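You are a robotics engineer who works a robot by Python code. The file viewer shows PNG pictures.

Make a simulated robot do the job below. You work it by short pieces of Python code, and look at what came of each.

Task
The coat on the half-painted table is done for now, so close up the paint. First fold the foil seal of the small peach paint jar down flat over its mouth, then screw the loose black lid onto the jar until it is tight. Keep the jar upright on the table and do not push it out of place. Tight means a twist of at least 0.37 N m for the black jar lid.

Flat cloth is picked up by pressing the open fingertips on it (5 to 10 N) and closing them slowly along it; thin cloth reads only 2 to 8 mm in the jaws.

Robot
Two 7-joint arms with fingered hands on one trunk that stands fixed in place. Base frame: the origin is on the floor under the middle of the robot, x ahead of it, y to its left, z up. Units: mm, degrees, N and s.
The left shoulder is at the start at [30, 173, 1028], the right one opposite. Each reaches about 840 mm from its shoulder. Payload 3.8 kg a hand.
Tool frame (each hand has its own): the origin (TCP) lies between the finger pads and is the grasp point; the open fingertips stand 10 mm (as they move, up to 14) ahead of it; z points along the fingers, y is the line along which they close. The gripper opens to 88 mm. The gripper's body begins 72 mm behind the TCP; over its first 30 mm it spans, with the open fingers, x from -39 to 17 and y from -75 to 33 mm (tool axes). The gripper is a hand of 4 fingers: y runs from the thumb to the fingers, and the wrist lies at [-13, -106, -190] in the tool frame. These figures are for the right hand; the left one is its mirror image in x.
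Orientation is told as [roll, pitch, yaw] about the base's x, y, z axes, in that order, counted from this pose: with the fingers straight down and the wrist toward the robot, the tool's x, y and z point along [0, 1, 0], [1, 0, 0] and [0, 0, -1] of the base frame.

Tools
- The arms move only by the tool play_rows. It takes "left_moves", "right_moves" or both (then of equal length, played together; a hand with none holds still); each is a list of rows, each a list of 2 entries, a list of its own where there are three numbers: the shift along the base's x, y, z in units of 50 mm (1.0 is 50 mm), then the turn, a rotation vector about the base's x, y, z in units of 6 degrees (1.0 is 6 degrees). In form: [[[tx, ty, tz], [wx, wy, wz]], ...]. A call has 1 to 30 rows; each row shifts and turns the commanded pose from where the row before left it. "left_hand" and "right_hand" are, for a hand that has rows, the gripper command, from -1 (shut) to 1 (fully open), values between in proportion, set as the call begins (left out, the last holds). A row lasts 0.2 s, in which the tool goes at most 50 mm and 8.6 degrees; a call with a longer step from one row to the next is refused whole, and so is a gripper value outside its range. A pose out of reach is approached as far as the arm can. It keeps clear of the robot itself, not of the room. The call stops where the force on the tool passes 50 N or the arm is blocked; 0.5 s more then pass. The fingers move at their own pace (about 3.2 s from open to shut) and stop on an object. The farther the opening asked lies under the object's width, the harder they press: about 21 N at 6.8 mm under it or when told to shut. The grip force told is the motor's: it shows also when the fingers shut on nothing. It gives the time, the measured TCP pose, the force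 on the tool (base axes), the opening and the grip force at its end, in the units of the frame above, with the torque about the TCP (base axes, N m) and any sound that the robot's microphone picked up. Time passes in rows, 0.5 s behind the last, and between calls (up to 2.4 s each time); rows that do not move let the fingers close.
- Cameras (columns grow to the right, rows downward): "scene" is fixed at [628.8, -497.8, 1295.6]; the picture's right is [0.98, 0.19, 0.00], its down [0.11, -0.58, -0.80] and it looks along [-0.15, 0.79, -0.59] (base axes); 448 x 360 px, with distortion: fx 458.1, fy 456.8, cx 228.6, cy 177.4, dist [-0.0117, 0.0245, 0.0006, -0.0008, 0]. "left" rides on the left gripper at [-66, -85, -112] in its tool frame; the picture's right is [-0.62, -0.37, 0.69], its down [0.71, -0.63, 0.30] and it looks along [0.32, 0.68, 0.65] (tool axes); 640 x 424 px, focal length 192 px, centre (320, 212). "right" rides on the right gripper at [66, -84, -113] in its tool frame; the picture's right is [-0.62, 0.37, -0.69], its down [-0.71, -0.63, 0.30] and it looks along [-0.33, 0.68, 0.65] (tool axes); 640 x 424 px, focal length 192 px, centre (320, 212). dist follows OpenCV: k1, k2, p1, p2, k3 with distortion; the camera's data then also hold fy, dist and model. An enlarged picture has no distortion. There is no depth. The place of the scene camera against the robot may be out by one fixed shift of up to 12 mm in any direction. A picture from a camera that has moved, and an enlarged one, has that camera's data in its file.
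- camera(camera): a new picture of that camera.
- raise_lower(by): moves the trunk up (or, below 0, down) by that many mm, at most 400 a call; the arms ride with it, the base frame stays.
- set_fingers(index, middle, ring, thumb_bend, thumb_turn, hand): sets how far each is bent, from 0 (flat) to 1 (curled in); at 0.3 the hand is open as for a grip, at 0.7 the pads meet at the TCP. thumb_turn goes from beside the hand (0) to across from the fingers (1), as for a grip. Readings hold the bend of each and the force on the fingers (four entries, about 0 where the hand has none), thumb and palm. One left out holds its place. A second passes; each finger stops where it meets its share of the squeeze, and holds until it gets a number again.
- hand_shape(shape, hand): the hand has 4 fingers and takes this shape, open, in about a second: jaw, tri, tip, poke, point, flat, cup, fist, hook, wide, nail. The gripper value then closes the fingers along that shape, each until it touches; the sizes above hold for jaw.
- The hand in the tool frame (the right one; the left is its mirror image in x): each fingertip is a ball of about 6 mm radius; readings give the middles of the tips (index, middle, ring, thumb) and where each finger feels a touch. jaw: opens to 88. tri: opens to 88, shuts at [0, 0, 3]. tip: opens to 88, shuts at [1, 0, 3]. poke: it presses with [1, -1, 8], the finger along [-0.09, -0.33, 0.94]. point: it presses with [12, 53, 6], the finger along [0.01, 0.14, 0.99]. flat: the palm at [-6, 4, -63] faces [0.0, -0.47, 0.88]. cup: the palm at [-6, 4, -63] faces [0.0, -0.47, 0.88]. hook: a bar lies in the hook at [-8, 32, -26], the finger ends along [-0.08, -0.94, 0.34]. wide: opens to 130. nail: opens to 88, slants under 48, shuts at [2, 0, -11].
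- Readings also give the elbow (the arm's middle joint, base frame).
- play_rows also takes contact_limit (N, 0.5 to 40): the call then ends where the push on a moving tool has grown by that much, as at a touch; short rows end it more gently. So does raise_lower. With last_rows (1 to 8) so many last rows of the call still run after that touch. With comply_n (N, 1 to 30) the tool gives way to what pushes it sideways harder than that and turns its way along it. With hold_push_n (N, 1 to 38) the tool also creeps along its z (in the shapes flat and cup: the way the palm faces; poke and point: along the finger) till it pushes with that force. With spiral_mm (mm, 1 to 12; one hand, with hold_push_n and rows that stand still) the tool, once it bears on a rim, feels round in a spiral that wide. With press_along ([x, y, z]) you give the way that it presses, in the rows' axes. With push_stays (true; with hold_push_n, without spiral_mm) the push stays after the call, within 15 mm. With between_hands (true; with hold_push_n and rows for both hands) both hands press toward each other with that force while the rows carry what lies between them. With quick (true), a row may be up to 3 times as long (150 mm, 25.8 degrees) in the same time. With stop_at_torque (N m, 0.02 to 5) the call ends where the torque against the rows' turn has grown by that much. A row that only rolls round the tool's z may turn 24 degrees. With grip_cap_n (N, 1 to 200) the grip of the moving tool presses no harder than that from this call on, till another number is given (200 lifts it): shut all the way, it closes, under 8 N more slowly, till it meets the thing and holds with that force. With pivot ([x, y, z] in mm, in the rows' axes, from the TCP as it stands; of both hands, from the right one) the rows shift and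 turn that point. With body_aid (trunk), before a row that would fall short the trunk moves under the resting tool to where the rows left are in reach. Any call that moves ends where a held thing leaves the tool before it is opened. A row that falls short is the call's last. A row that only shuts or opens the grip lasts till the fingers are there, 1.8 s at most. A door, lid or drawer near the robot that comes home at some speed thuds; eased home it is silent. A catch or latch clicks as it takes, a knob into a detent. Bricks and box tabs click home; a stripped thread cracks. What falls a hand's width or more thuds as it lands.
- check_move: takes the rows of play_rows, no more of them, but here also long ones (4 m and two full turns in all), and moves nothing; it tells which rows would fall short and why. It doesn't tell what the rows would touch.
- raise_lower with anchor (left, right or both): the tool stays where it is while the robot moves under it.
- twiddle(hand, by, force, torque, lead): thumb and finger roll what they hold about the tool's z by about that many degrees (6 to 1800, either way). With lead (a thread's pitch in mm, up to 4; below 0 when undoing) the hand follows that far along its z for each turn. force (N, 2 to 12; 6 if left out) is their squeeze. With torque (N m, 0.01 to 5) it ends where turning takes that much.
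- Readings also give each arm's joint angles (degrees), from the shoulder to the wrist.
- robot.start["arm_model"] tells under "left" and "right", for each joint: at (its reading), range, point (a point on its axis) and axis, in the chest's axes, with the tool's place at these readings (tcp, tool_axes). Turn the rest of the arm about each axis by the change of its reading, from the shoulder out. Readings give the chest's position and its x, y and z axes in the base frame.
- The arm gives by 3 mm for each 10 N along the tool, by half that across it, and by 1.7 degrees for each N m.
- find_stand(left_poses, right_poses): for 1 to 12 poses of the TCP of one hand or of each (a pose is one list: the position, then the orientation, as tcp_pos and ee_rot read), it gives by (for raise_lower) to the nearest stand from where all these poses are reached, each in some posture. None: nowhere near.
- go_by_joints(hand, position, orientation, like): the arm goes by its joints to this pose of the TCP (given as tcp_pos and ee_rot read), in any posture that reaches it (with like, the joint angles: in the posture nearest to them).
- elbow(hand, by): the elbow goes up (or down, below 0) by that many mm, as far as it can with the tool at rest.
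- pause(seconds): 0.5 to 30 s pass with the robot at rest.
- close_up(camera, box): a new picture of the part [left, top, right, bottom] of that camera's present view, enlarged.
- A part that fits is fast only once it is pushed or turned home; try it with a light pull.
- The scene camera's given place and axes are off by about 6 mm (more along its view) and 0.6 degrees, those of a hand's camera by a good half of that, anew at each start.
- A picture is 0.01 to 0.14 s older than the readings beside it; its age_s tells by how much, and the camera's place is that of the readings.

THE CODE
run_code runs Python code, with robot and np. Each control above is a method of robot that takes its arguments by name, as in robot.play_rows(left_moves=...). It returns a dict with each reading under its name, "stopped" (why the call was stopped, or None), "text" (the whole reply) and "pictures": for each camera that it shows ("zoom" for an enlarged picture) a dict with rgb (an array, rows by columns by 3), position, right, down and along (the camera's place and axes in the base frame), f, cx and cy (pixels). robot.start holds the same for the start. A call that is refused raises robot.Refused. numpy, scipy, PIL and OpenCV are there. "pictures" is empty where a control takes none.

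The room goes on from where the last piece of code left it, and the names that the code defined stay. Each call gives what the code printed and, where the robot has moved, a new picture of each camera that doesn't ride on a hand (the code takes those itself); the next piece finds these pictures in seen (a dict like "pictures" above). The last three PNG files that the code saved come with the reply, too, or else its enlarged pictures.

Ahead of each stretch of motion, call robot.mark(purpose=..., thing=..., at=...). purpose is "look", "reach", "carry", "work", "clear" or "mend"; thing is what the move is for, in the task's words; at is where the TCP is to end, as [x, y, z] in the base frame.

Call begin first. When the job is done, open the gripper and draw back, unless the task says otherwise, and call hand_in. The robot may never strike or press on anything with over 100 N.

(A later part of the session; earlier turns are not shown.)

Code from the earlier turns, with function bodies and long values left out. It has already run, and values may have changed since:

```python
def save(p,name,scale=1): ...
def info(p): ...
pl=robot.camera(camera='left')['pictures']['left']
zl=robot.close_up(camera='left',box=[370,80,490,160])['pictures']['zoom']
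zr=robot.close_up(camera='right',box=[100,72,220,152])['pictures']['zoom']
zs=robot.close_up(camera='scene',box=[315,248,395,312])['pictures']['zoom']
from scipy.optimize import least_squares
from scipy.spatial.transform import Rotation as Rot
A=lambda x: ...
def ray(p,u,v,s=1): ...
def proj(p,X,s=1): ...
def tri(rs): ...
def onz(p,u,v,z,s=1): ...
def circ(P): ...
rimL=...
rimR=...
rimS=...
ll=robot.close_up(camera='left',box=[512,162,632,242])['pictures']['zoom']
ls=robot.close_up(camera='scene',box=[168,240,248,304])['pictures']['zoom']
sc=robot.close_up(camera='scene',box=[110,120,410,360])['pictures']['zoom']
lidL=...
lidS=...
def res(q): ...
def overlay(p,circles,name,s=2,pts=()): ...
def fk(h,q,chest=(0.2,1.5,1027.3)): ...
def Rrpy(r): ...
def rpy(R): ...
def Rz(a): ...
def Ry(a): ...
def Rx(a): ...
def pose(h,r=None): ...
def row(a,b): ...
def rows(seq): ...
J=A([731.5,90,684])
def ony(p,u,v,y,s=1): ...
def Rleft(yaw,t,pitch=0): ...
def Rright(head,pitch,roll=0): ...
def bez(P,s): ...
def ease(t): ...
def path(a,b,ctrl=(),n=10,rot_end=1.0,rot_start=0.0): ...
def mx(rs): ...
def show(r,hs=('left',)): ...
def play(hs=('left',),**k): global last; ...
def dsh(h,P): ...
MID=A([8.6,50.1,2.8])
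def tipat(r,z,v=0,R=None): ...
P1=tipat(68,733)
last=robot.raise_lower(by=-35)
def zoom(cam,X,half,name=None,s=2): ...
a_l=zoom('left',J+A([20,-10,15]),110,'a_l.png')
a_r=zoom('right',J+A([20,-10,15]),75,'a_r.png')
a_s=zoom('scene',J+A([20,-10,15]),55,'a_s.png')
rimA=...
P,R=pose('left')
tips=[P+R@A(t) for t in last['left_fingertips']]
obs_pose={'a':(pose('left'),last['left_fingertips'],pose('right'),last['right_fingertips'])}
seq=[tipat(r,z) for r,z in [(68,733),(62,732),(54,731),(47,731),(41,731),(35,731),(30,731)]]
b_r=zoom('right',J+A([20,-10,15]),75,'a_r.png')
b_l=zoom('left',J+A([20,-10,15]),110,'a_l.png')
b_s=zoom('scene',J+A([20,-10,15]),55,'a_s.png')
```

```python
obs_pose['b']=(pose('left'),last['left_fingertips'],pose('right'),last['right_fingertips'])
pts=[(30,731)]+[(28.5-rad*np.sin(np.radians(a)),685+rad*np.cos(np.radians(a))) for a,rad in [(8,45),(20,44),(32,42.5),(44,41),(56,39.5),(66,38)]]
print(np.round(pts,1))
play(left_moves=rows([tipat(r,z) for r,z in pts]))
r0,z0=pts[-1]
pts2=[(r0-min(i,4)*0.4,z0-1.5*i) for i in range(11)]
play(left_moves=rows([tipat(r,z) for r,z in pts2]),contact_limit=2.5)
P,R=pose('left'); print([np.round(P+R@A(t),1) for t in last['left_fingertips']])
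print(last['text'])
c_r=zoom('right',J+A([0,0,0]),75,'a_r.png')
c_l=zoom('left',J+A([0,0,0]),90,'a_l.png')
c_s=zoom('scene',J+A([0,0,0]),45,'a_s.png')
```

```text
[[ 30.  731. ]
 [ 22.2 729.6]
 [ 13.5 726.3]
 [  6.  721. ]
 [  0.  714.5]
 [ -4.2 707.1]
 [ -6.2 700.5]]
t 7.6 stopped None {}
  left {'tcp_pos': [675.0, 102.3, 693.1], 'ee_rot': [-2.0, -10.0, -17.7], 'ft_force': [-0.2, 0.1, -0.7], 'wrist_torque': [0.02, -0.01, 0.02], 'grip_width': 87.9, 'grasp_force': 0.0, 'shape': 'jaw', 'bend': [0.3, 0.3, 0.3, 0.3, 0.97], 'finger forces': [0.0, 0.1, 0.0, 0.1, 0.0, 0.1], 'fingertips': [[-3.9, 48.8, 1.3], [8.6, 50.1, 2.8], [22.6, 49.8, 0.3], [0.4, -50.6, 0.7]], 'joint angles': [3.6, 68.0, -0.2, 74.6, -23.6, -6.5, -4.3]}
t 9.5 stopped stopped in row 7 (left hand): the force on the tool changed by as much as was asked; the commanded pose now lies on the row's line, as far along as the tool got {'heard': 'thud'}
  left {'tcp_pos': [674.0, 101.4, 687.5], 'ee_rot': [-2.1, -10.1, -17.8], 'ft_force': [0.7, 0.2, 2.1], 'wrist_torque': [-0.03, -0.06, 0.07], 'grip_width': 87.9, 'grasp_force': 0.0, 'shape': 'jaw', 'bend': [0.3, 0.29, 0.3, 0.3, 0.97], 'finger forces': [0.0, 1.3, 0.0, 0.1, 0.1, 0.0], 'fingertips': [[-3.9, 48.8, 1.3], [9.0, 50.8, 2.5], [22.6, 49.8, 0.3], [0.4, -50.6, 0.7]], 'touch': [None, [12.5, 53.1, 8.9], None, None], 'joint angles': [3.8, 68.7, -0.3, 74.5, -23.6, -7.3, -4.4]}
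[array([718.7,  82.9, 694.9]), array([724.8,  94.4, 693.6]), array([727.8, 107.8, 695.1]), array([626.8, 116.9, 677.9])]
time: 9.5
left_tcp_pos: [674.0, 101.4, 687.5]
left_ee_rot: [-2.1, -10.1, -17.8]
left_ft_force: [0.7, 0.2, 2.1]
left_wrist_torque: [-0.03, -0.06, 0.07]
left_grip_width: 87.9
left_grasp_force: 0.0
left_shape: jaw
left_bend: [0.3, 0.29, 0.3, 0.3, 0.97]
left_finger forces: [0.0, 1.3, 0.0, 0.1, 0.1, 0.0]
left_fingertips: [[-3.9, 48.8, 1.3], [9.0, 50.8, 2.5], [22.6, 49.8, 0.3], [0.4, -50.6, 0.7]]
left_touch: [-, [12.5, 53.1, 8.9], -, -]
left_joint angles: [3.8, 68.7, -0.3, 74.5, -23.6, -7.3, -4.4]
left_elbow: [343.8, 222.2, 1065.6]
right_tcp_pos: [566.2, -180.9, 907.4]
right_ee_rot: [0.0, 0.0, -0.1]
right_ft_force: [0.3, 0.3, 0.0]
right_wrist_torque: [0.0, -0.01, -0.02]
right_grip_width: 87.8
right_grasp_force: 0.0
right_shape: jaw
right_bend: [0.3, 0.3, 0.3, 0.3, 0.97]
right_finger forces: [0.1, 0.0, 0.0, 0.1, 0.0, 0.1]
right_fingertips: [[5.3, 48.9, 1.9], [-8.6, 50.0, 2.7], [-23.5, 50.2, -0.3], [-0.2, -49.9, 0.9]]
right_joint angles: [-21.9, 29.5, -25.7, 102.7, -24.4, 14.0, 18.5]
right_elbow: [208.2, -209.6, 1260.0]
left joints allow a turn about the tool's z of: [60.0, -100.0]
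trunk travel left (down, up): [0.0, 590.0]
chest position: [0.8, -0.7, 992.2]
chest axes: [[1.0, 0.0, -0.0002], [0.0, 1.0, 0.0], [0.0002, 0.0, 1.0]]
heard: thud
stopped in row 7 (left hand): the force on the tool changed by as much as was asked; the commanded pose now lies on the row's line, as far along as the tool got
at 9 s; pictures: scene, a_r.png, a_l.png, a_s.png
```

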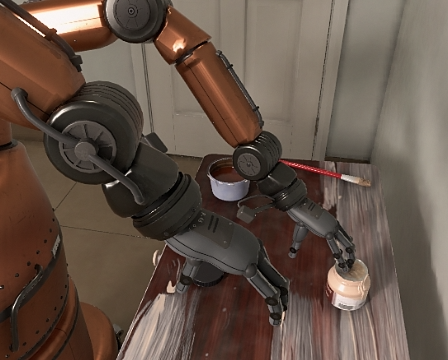

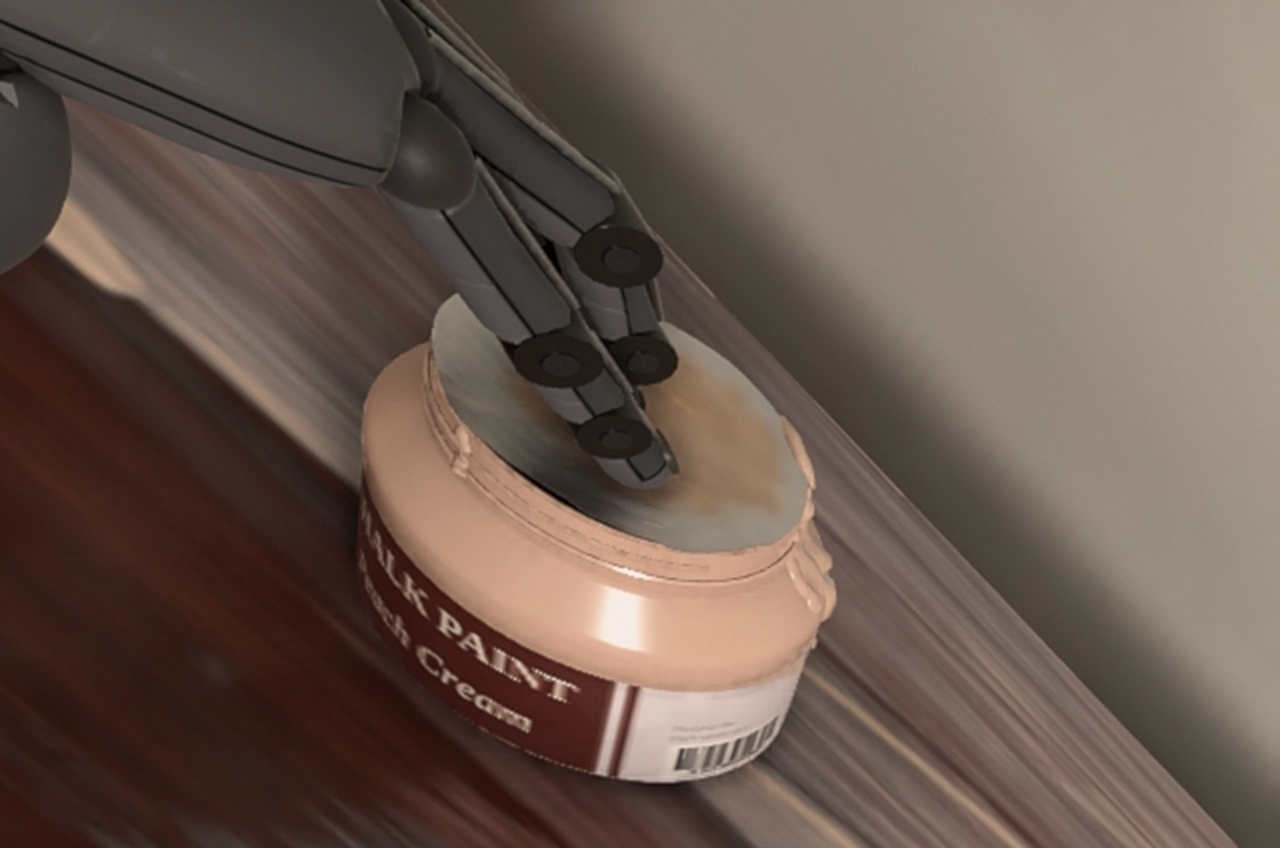

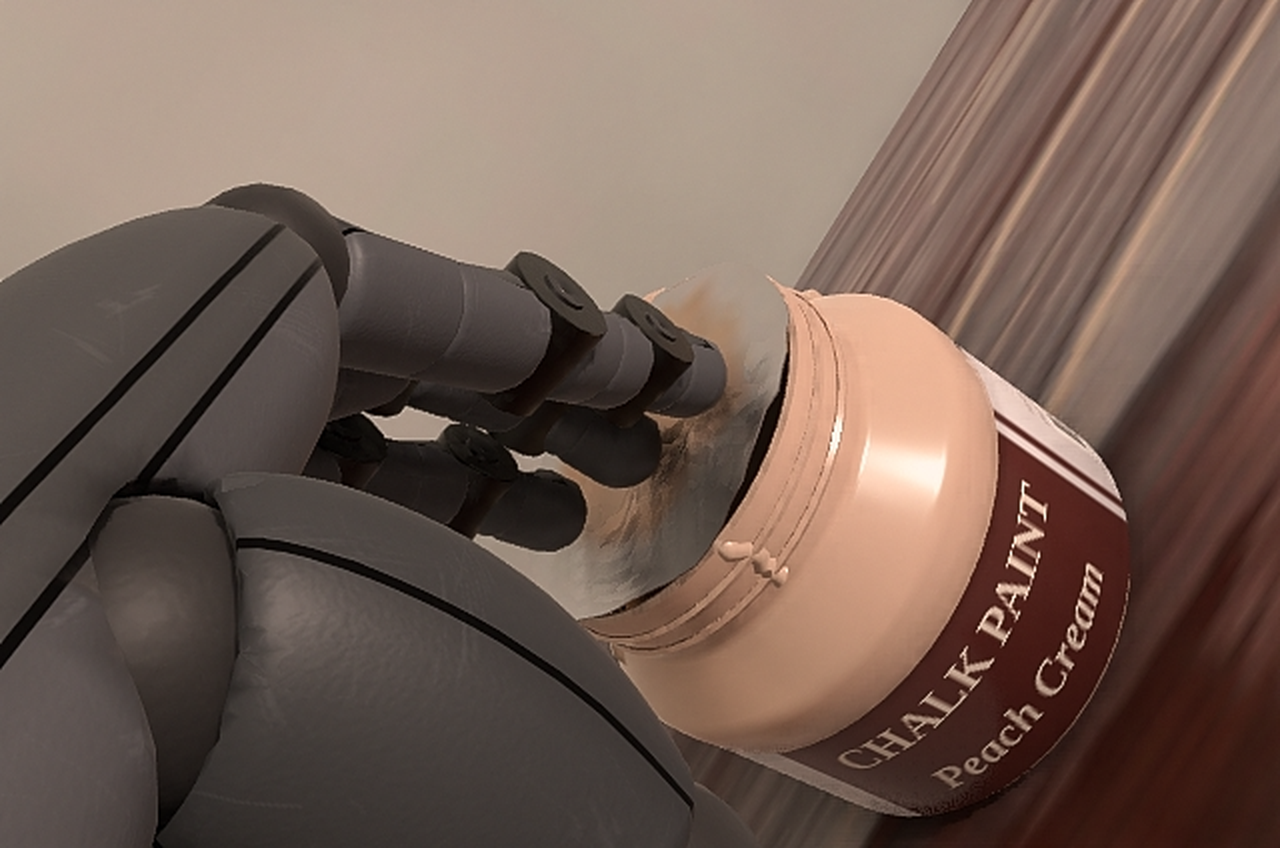

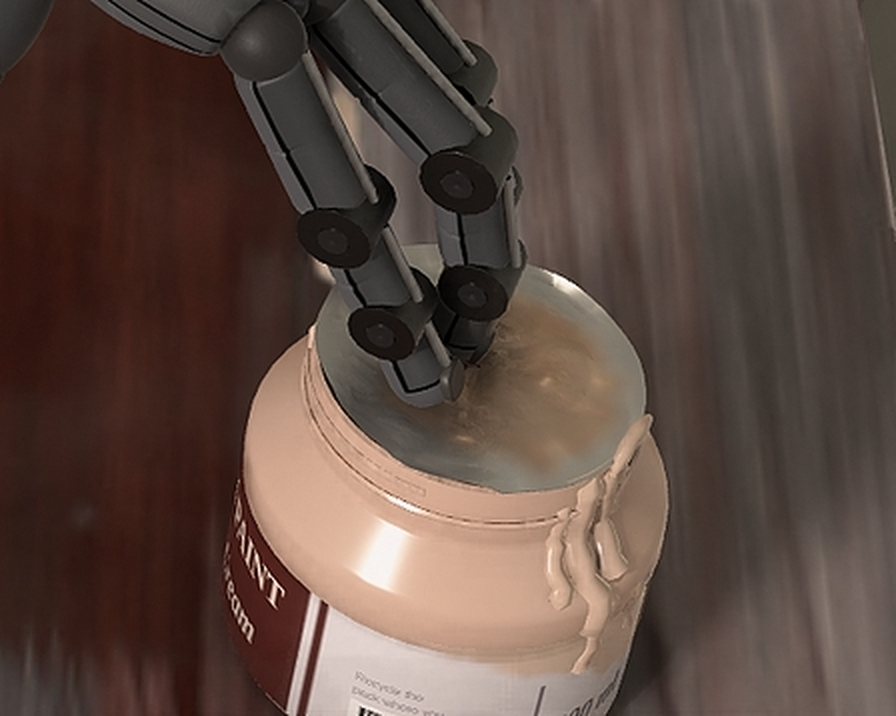

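```python
obs_pose['c']=(pose('left'),last['left_fingertips'],pose('right'),last['right_fingertips'])
RG=Rleft(10,8,3); LC=A([4.5,0,3])
P2=(A([471,90,655])-RG@LC,RG)
P=pose('left')
seq=path(P,P2,[P[0]+A([0,0,45]),P2[0]+A([20,0,70])],n=12,rot_start=0.2,rot_end=0.9)
rs=rows(seq); print(mx(rs)); print([np.round(p+R@MID).tolist() for p,R in seq])
c=robot.check_move(left_moves=rs); print(c['text'])
if 'every row' in c['text']:
    robot.mark(purpose='reach',thing='black lid',at=[471,86,626])
    play(left_moves=rs)
    obs_pose['d']=(pose('left'),last['left_fingertips'],pose('right'),last['right_fingertips'])
    d_l=zoom('left',A([471,90,640]),120,'a_l.png')
    d_r=zoom('right',J,60,'a_r.png')
    d_s=zoom('scene',J,40,'a_s.png')
```

```text
(np.float64(36.1), np.float64(5.1))
[[724.0, 94.0, 693.0], [724.0, 94.0, 696.0], [721.0, 94.0, 702.0], [712.0, 94.0, 711.0], [694.0, 94.0, 717.0], [666.0, 95.0, 721.0], [631.0, 96.0, 719.0], [595.0, 98.0, 712.0], [564.0, 99.0, 701.0], [540.0, 101.0, 686.0], [527.0, 102.0, 672.0], [521.0, 103.0, 661.0], [520.0, 103.0, 657.0]]
every row is in reach
left fingertips at the last pose, as now bent (base frame): [[521.0, 89.0, 661.0], [520.0, 103.0, 658.0], [517.0, 117.0, 659.0], [422.0, 77.0, 656.0]]
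t 12.2 stopped None {}
  left {'tcp_pos': [472.3, 85.4, 658.6], 'ee_rot': [-7.7, -2.9, 9.7], 'ft_force': [-0.4, 0.1, -0.6], 'wrist_torque': [0.0, 0.01, -0.01], 'grip_width': 88.2, 'grasp_force': 0.1, 'shape': 'jaw', 'bend': [0.3, 0.3, 0.3, 0.3, 0.97], 'finger forces': [0.0, 0.0, 0.0, 0.1, 0.1, 0.0], 'fingertips': [[-3.9, 48.8, 1.3], [9.0, 50.1, 2.9], [22.6, 49.8, 0.3], [0.4, -50.6, 0.7]], 'joint angles': [-19.3, 62.2, -17.8, 122.1, 15.1, -40.9, 5.9]}
at 12 s; pictures: scene, a_l.png, a_r.png, a_s.png
```

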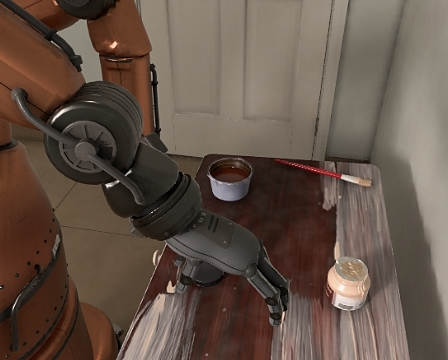

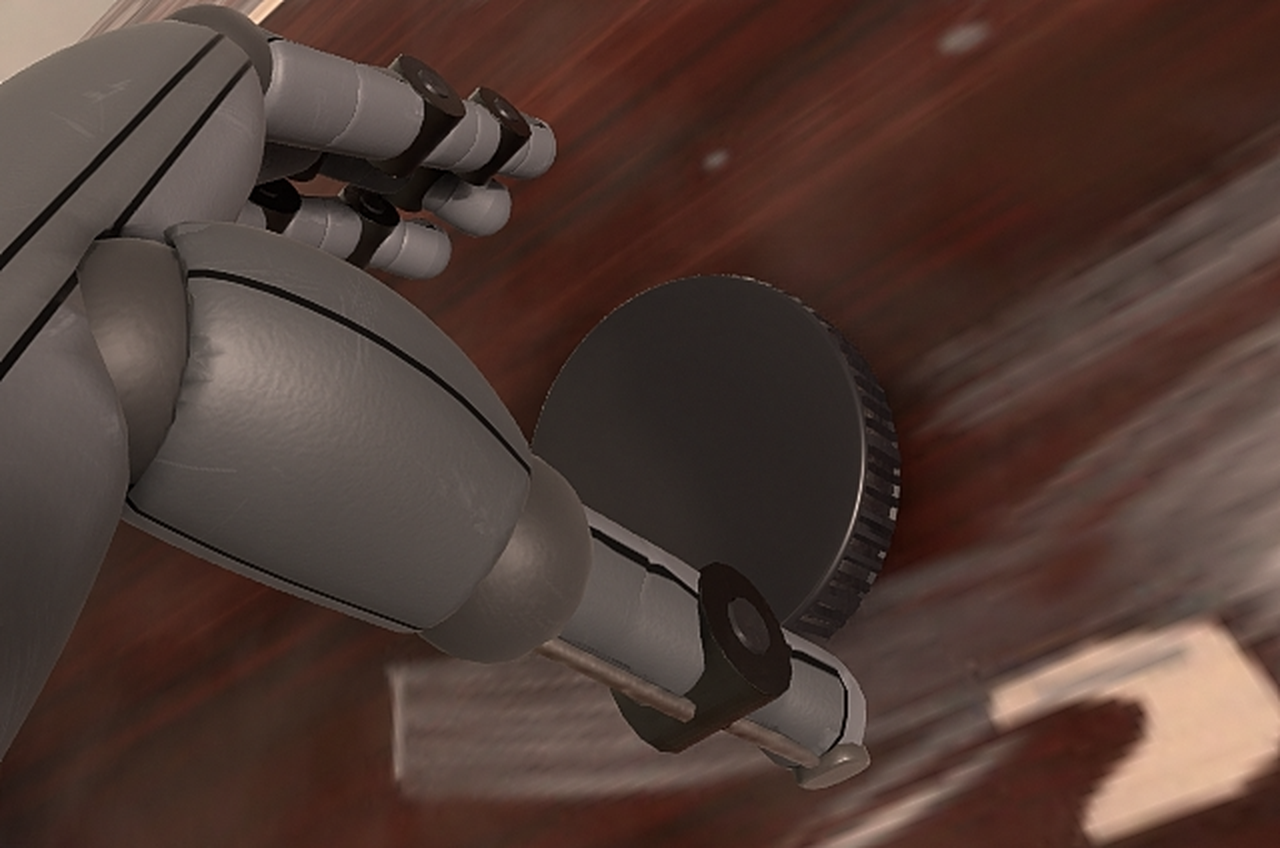

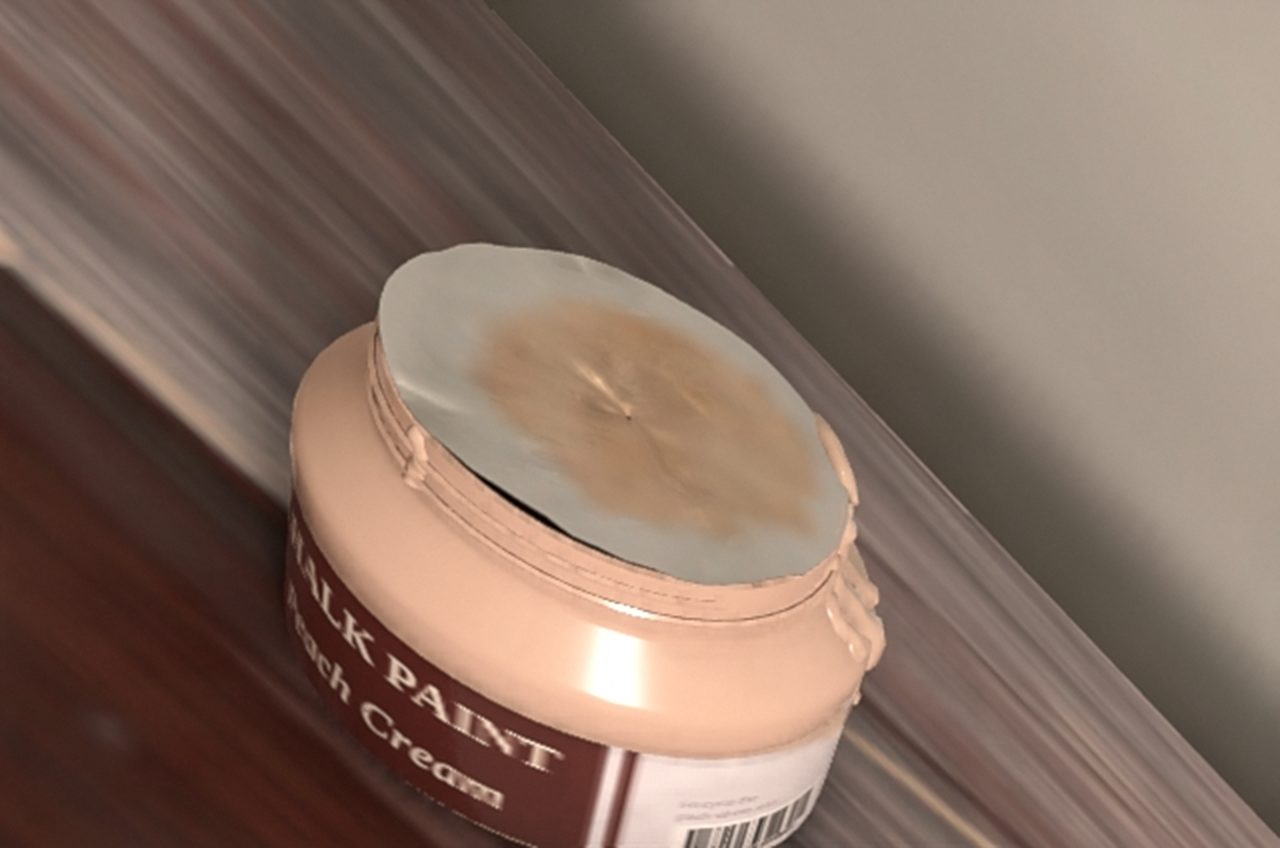

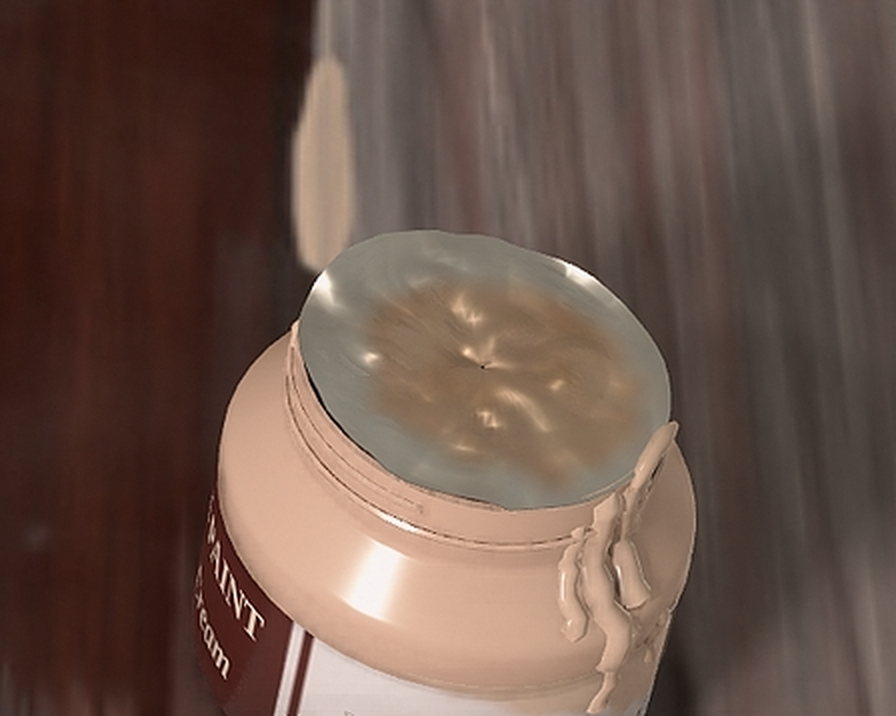

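```python
def corr(p,e):
    C=np.stack([A(p['right']),A(p['down']),A(p['along'])],1)
    C2=C@Rot.from_rotvec(np.radians(e[3:6])).as_matrix()
    q=dict(p); q['position']=A(p['position'])+C@e[:3]; q['right'],q['down'],q['along']=C2.T
    return q
rimB=[(616,615),(622,560),(645,505),(735,425),(780,417),(825,430),(858,465),(876,530),(873,600),(855,655),(800,718),(765,735),(622,655)]
lidD=[(534,440),(552,385),(590,330),(650,289),(720,275),(780,289),(828,327),(860,395),(866,470),(853,535),(820,595),(790,620)]
def tipw(k,i):
    (P,R),t=obs_pose[k][:2]; return P+R@A(t[i])
circ_obs=[('l',zl,rimL,'jar'),('r',zr,rimR,'jar'),('s',zs,rimS,'jar'),('l',a_l,rimA,'jar'),('l',b_l,rimB,'jar'),('l',ll,lidL,'lid'),('s',ls,lidS,'lid'),('l',d_l,lidD,'lid')]
pt_obs={'foil':[('l',a_l,579,365),('r',a_r,705,382),('l',zl,469,243),('r',zr,862,283)],
 'drip':[('l',zl,657,497),('r',zr,410,380),('s',zs,219,190),('l',a_l,880,797),('l',b_l,826,703),('l',c_l,728,550),('r',d_r,416,431)],
 'drip2':[('l',zl,455,532),('r',zr,497,216),('s',zs,436,122)],
 'fc':[('r',d_r,629,416),('s',d_s,483,367)],
 'T1':[('l',ll,269,92),('s',ls,749,539),('l',d_l,715,160)],
 'T2':[('l',pl,1153,295),('s',sc,341,566),('l',d_l,963,39)],
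 'T3':[('l',ll,40,826),('s',ls,528,46),('l',d_l,388,664)]}
known=[('l',d_l,524,149,tipw('d',0),1.2),('l',d_l,482,208,tipw('d',1),1.2),('l',d_l,422,250,tipw('d',2),1.2),('l',d_l,812,712,tipw('d',3),1.5),
 ('r',a_r,961,420,tipw('a',0),1.2),('r',a_r,378,400,tipw('a',3),1.5),('s',a_s,708,407,tipw('a',0),1.2),('s',a_s,220,272,tipw('a',3),1.5),
 ('r',b_r,761,388,tipw('b',0),1.2),('s',b_s,518,331,tipw('b',0),1.2),('s',b_s,54,203,tipw('b',3),1.5),('r',c_r,636,460,tipw('c',0),1.2),('s',c_s,418,375,tipw('c',0),1.2)]
def BA(extra=None,wk=1.0):
    names=list(pt_obs)
    def unpack(x):
        return {'l':x[0:6],'r':x[6:12],'s':x[12:18]},{'jar':x[18:22],'lid':x[22:26]},x[26],{n:x[27+3*i:30+3*i] for i,n in enumerate(names)}
    def off(p,u,v,X):
        o,d=ray(p,u,v,2); return np.cross(X-o,d)
    def res(x):
        E,C,T,X=unpack(x); r=[]
        for k,(sp,sr) in {'l':(2.5,.3),'r':(2.5,.3),'s':(7,.5)}.items(): r+=list(E[k][:3]/sp)+list(E[k][3:]/sr)
        for c,p,pts,n in circ_obs:
            q=corr(p,E[c]); r+=[(np.linalg.norm(onz(q,u,v,C[n][2],2)[:2]-C[n][:2])-C[n][3])/1.0 for u,v in pts]
        for n in names:
            for c,p,u,v in pt_obs[n]: r+=list(off(corr(p,E[c]),u,v,X[n])/0.8)
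            if n[0]=='T': r.append((X[n][2]-T)/0.3)
        for c,p,u,v,Xk,s in known: r+=list(wk*off(corr(p,E[c]),u,v,Xk)/s)
        if extra: r+=extra(E,C,T,X)
        return r
    x0=np.r_[np.zeros(18),731,90,685,28.5,470,90,628,32.6,615,np.concatenate([tri([ray(p,u,v,2) for c,p,u,v in pt_obs[n]])[0] for n in names])]
    s=least_squares(res,x0); E,C,T,X=unpack(s.x)
    print('rms',np.sqrt(np.mean(s.fun**2)).round(2),{k:v.round(2).tolist() for k,v in E.items()},{k:v.round(1).tolist() for k,v in C.items()},round(T,1),{k:v.round(1).tolist() for k,v in X.items()})
    return E,C,T,X
BA(wk=0.2); E,C,T,X=BA()
q=corr(ls,E['s']); l=C['lid']; overlay(q,[l,(l[0],l[1],l[2]-13,l[3])],'o1.png')
q=corr(d_l,E['l']); overlay(q,[l,(l[0],l[1],l[2]-13,l[3])],'o2.png',pts=[tipw('d',i) for i in range(4)]);
```

```text
rms 0.42 {'l': [-4.38, 0.95, 3.44, -0.12, 0.31, 0.07], 'r': [-0.1, -0.37, -1.66, 0.1, -0.15, 0.01], 's': [-2.0, 2.06, 18.15, 0.27, 0.06, 0.03]} {'jar': [730.4, 93.3, 684.8, 28.5], 'lid': [470.3, 94.5, 629.6, 32.4]} 616.7 {'foil': [760.1, 79.7, 712.1], 'drip': [701.9, 98.7, 683.5], 'drip2': [735.8, 119.7, 683.8], 'fc': [730.3, 94.0, 684.8], 'T1': [529.8, 70.8, 616.7], 'T2': [520.3, 19.5, 616.8], 'T3': [469.3, 176.7, 616.7]}
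rms 0.5 {'l': [-4.9, 0.42, 2.73, -0.08, 0.31, 0.11], 'r': [-0.15, -0.85, -2.14, 0.16, -0.08, -0.05], 's': [-2.02, 1.01, 18.79, 0.24, 0.05, -0.02]} {'jar': [729.8, 92.9, 686.4, 28.4], 'lid': [470.3, 94.3, 630.9, 32.4]} 618.0 {'foil': [759.2, 79.3, 713.9], 'drip': [701.4, 98.4, 685.0], 'drip2': [735.2, 119.3, 685.5], 'fc': [729.8, 93.8, 686.2], 'T1': [529.7, 70.5, 618.0], 'T2': [520.2, 19.3, 618.1], 'T3': [469.3, 176.3, 618.0]}
at 12 s; pictures: o1.png, o2.png
```

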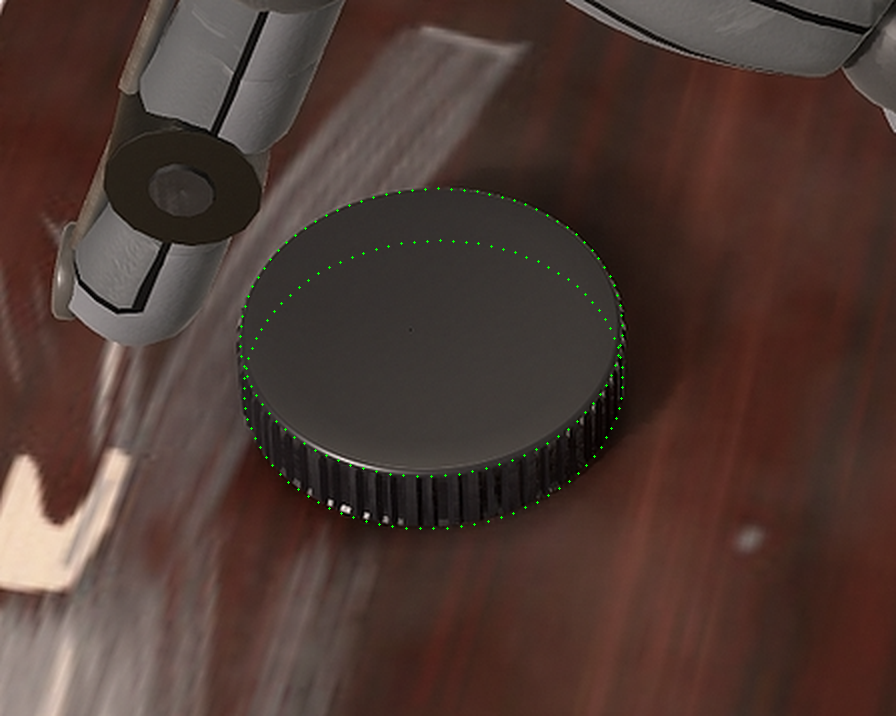

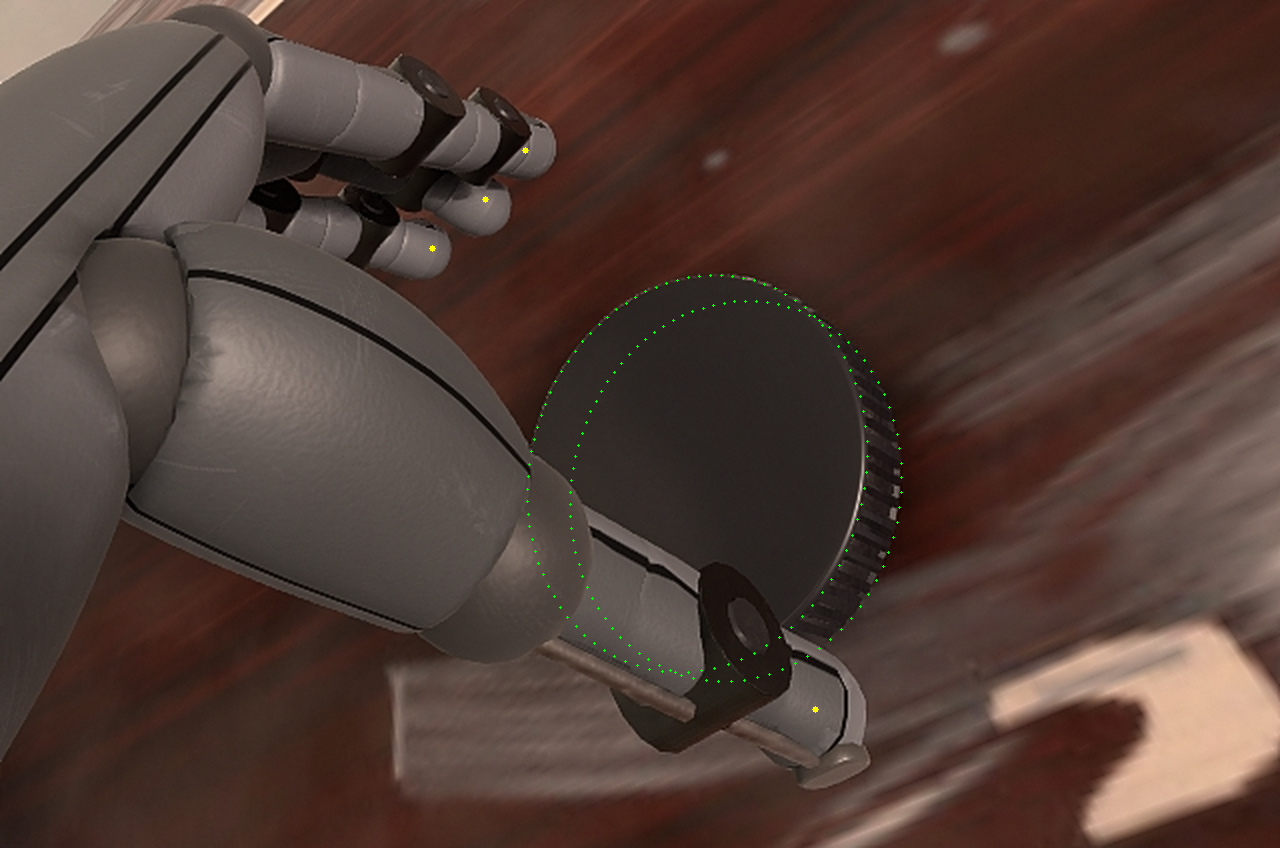

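```python
J=A([729.8,93.0,686.4]); LID=A([470.3,94.3,631])
P3=(A([470.3,94.3,631.5])-RG@LC,RG)
seq=path(pose('left'),P3,[P3[0]+A([0,0,12])],n=5)
play(left_moves=rows(seq),left_hand=0.68)
P,R=pose('left'); print([np.round(P+R@A(t),1) for t in last['left_fingertips']])
print([round(np.linalg.norm((P+R@A(t)-LID)[:2]),1) for t in last['left_fingertips']])
e_l=zoom('left',A([471,90,630]),120,'a_l.png')
```

```text
t 13.7 stopped None {}
  left {'tcp_pos': [472.4, 91.1, 635.8], 'ee_rot': [-8.2, -3.0, 10.1], 'ft_force': [0.2, -0.7, 0.9], 'wrist_torque': [-0.02, 0.0, 0.01], 'grip_width': 74.4, 'grasp_force': 0.0, 'shape': 'jaw', 'bend': [0.36, 0.36, 0.36, 0.37, 0.98], 'finger forces': [0.1, 0.2, 0.1, 0.0, 0.0, 0.0], 'fingertips': [[-4.9, 42.5, 3.1], [9.2, 42.7, 2.7], [23.1, 43.6, 0.0], [-0.2, -44.4, 1.0]], 'joint angles': [-16.5, 66.0, -17.1, 120.2, 13.2, -43.5, 7.1]}
[array([515.2,  93.4, 635.7]), array([513.1, 107.2, 634.1]), array([511.4, 121.3, 634.8]), array([428.9,  83. , 632.5])]
[np.float64(44.9), np.float64(44.7), np.float64(49.2), np.float64(43.0)]
at 14 s; pictures: scene, a_l.png
```

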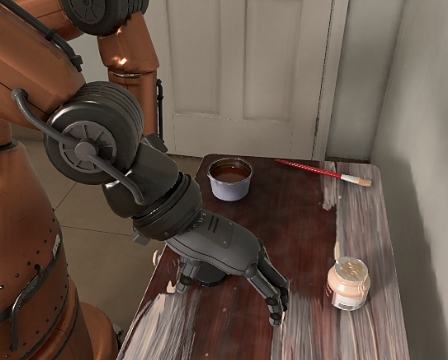

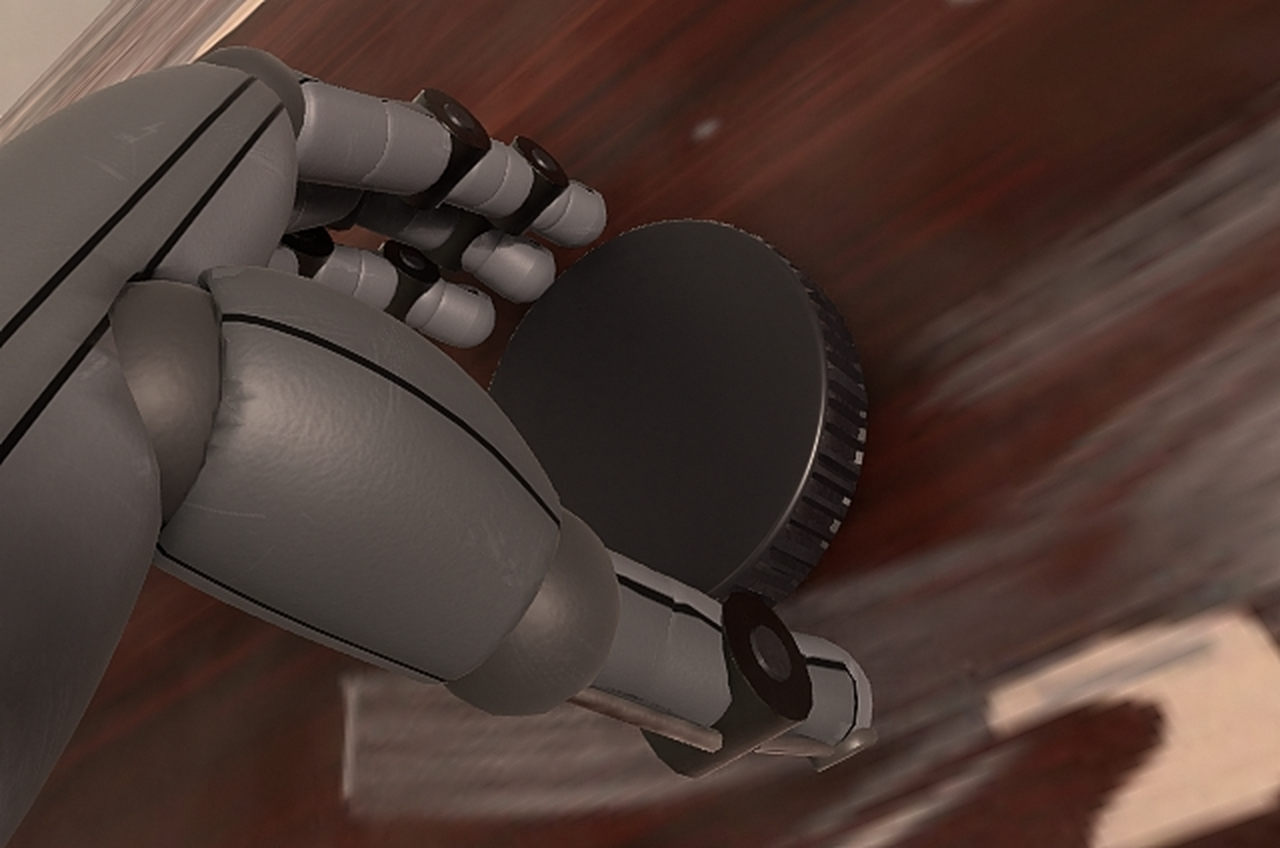

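```python
RG2=Rleft(10,8,2)
P4=(A([469.6,94.3,623.6])-RG2@LC,RG2)
seq=path(P3,P4,n=4)
play(left_moves=rows(seq),contact_limit=2.5)
P,R=pose('left'); print([np.round(P+R@A(t),1) for t in last['left_fingertips']])
still=[[0,0,0],[0,0,0]]
if last['stopped'] is None and max(last['left_finger forces'])<0.6:
    play(left_moves=[still]*4,left_hand=-1)
    P,R=pose('left'); print([np.round(P+R@A(t),1) for t in last['left_fingertips']])
    print(circ([P+R@A(t) for t in last['left_fingertips']]))
e_l=zoom('left',A([471,90,630]),110,'a_l.png')
```

```text
t 15.0 stopped None {}
  left {'tcp_pos': [470.0, 90.2, 627.8], 'ee_rot': [-8.4, -1.8, 10.1], 'ft_force': [1.5, -0.6, 1.5], 'wrist_torque': [0.01, 0.0, -0.01], 'grip_width': 73.9, 'grasp_force': 0.0, 'shape': 'jaw', 'bend': [0.37, 0.37, 0.36, 0.36, 0.98], 'finger forces': [0.0, 0.7, 0.0, 0.0, 0.2, 0.0], 'fingertips': [[-4.9, 42.5, 3.1], [9.2, 42.7, 2.7], [23.1, 43.6, 0.0], [-0.2, -43.8, 2.9]], 'touch': [None, [13.5, 44.4, 9.9], None, None], 'joint angles': [-15.9, 66.8, -16.9, 119.0, 13.0, -42.2, 7.1]}
[array([512.8,  92.4, 626.8]), array([510.6, 106.3, 625.1]), array([509. , 120.4, 625.8]), array([427.1,  81.9, 623.6])]
at 15 s; pictures: scene, a_l.png
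```

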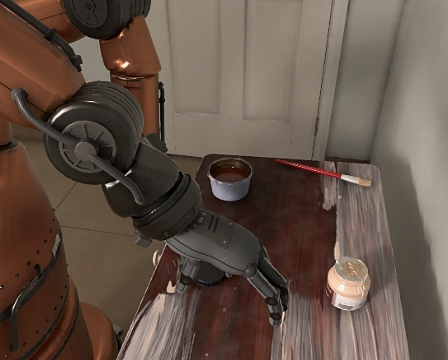

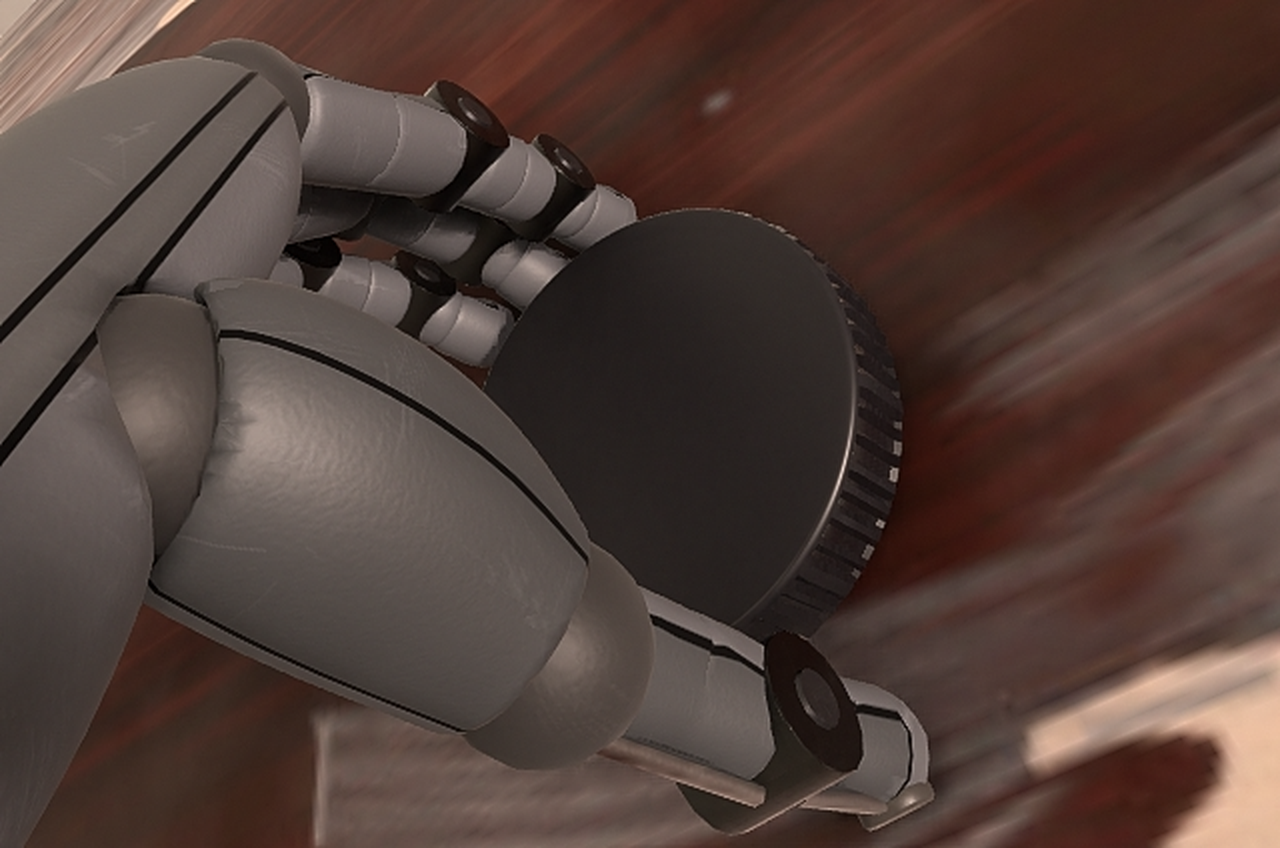

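```python
play(left_moves=[[[0,0,0.8/50],[0,0,0]]]+[still]*3,left_hand=-1)
P,R=pose('left'); print([np.round(P+R@A(t),1) for t in last['left_fingertips']])
print(circ([P+R@A(t) for t in last['left_fingertips']]))
e_l=zoom('left',A([471,90,630]),110,'a_l.png')
l=C['lid']; overlay(corr(e_l,E['l']),[l,(l[0],l[1],l[2]-13,l[3])],'a_l.png');
```

```text
t 16.7 stopped None {}
  left {'tcp_pos': [469.0, 90.0, 628.1], 'ee_rot': [-8.4, -1.9, 10.1], 'ft_force': [0.5, -0.2, 2.0], 'mean force': [0.34, 0.12, 1.68], 'wrist_torque': [0.02, -0.01, 0.0], 'grip_width': 55.4, 'grasp_force': 21.2, 'shape': 'jaw', 'bend': [0.46, 0.45, 0.49, 0.45, 0.99], 'finger forces': [11.7, 7.2, 3.4, 0.0, 22.4, 0.0], 'fingertips': [[-5.0, 31.7, 4.0], [10.3, 33.2, 2.3], [22.0, 29.8, 0.0], [-0.2, -36.5, 2.5]], 'touch': [[-5.3, 29.0, 3.6], [9.1, 30.6, 3.5], [21.4, 27.6, 0.1], [0.2, -33.9, 2.8]], 'joint angles': [-16.0, 66.8, -16.9, 119.2, 13.1, -42.3, 7.1]}
[array([501.3,  90.1, 625.9]), array([500.1, 105.5, 625.4]), array([494.6, 116.7, 625.9]), array([433.3,  83.1, 624.4])]
(array([466.32072667,  95.45626449,  35.30742428]), np.float64(0.056096993767862785))
at 17 s; pictures: scene, a_l.png
```

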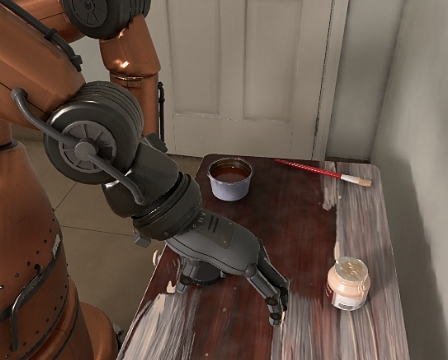

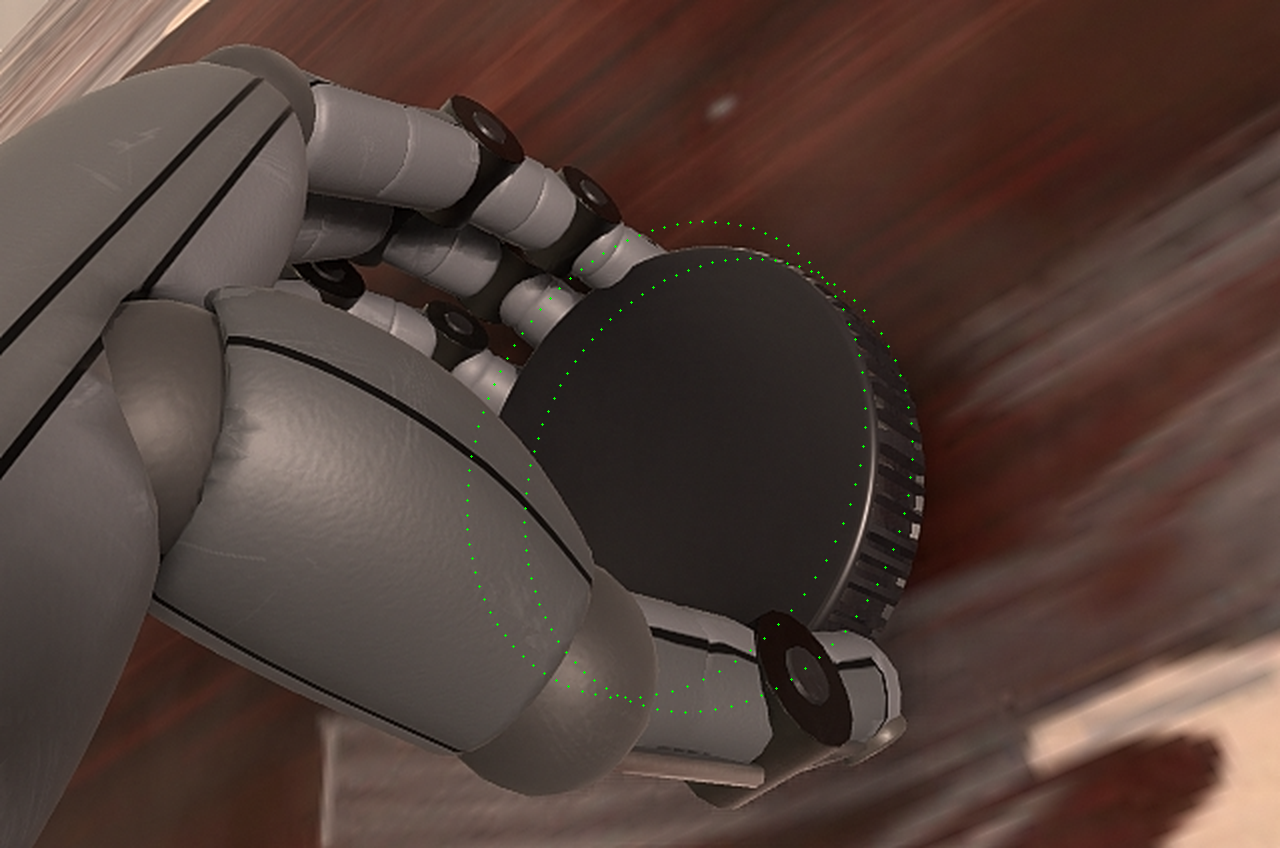

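```python
lidE=[(502,412),(527,362),(560,318),(680,250),(730,246),(780,264),(825,303),(860,365),(877,440),(873,510),(852,575),(822,625)]
q=corr(e_l,E['l'])
for z in (630,631): print(circ([onz(q,u,v,z,2) for u,v in lidE]))
P,R=pose('left'); Pg,Rg=P,R
obs_pose['e']=(pose('left'),last['left_fingertips'],pose('right'),last['right_fingertips'])
cl,cr,cs=lambda p:corr(p,E['l']),lambda p:corr(p,E['r']),lambda p:corr(p,E['s'])
Pa,Ra=obs_pose['a'][0]; Pb,Rb=obs_pose['b'][0]
for n,o in dict(i1=[(cl(a_l),410,22),(cr(a_r),944,330),(cs(a_s),637,289)],i2=[(cl(a_l),488,50),(cr(a_r),962,402),(cs(a_s),677,374)],m1=[(cr(a_r),988,238),(cs(a_s),748,240)],t=[(cl(a_l),752,606),(cr(a_r),423,367),(cs(a_s),229,235)],t0=[(cl(a_l),475,540),(cr(a_r),465,190),(cs(a_s),287,125)]).items():
    X_,e=tri([ray(p,u,v,2) for p,u,v in o]); print(n,np.round(Ra.T@(X_-Pa),1),e)
X_,e=tri([ray(cr(b_r),768,290,2),ray(cs(b_s),559,262,2)]); print('m2',np.round(Rb.T@(X_-Pb),1),e)
overlay(cl(b_l),[(J[0],J[1],J[2],28.4),(J[0],J[1],J[2]-11,28.6),(J[0],J[1],J[2]-28,37.5),(J[0],J[1],620,37.5)],'o1.png');
overlay(cs(zs),[(J[0],J[1],J[2],28.4),(J[0],J[1],J[2]-11,28.6),(J[0],J[1],J[2]-28,37.5),(J[0],J[1],620,37.5)],'o2.png');
```

```text
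(array([466.03386697,  94.65343561,  32.19378617]), np.float64(0.3276337132161732))
(array([465.40556043,  94.1058212 ,  31.91546063]), np.float64(0.3248012153706338))
i1 [-12.8  37.4 -31.3] [0.26, 0.35, 0.2]
i2 [-11.   45.  -11.2] [0.36, 0.56, 0.28]
m1 [  4.2  54.2 -34.7] [0.0, 0.0]
t [ -7.7 -44.1 -17.4] [0.39, 0.55, 0.32]
t0 [ -0.7 -33.6 -43.5] [0.62, 0.68, 0.06]
m2 [  4.5  53.2 -11. ] [0.32, 0.32]
at 17 s; pictures: o1.png, o2.png
```

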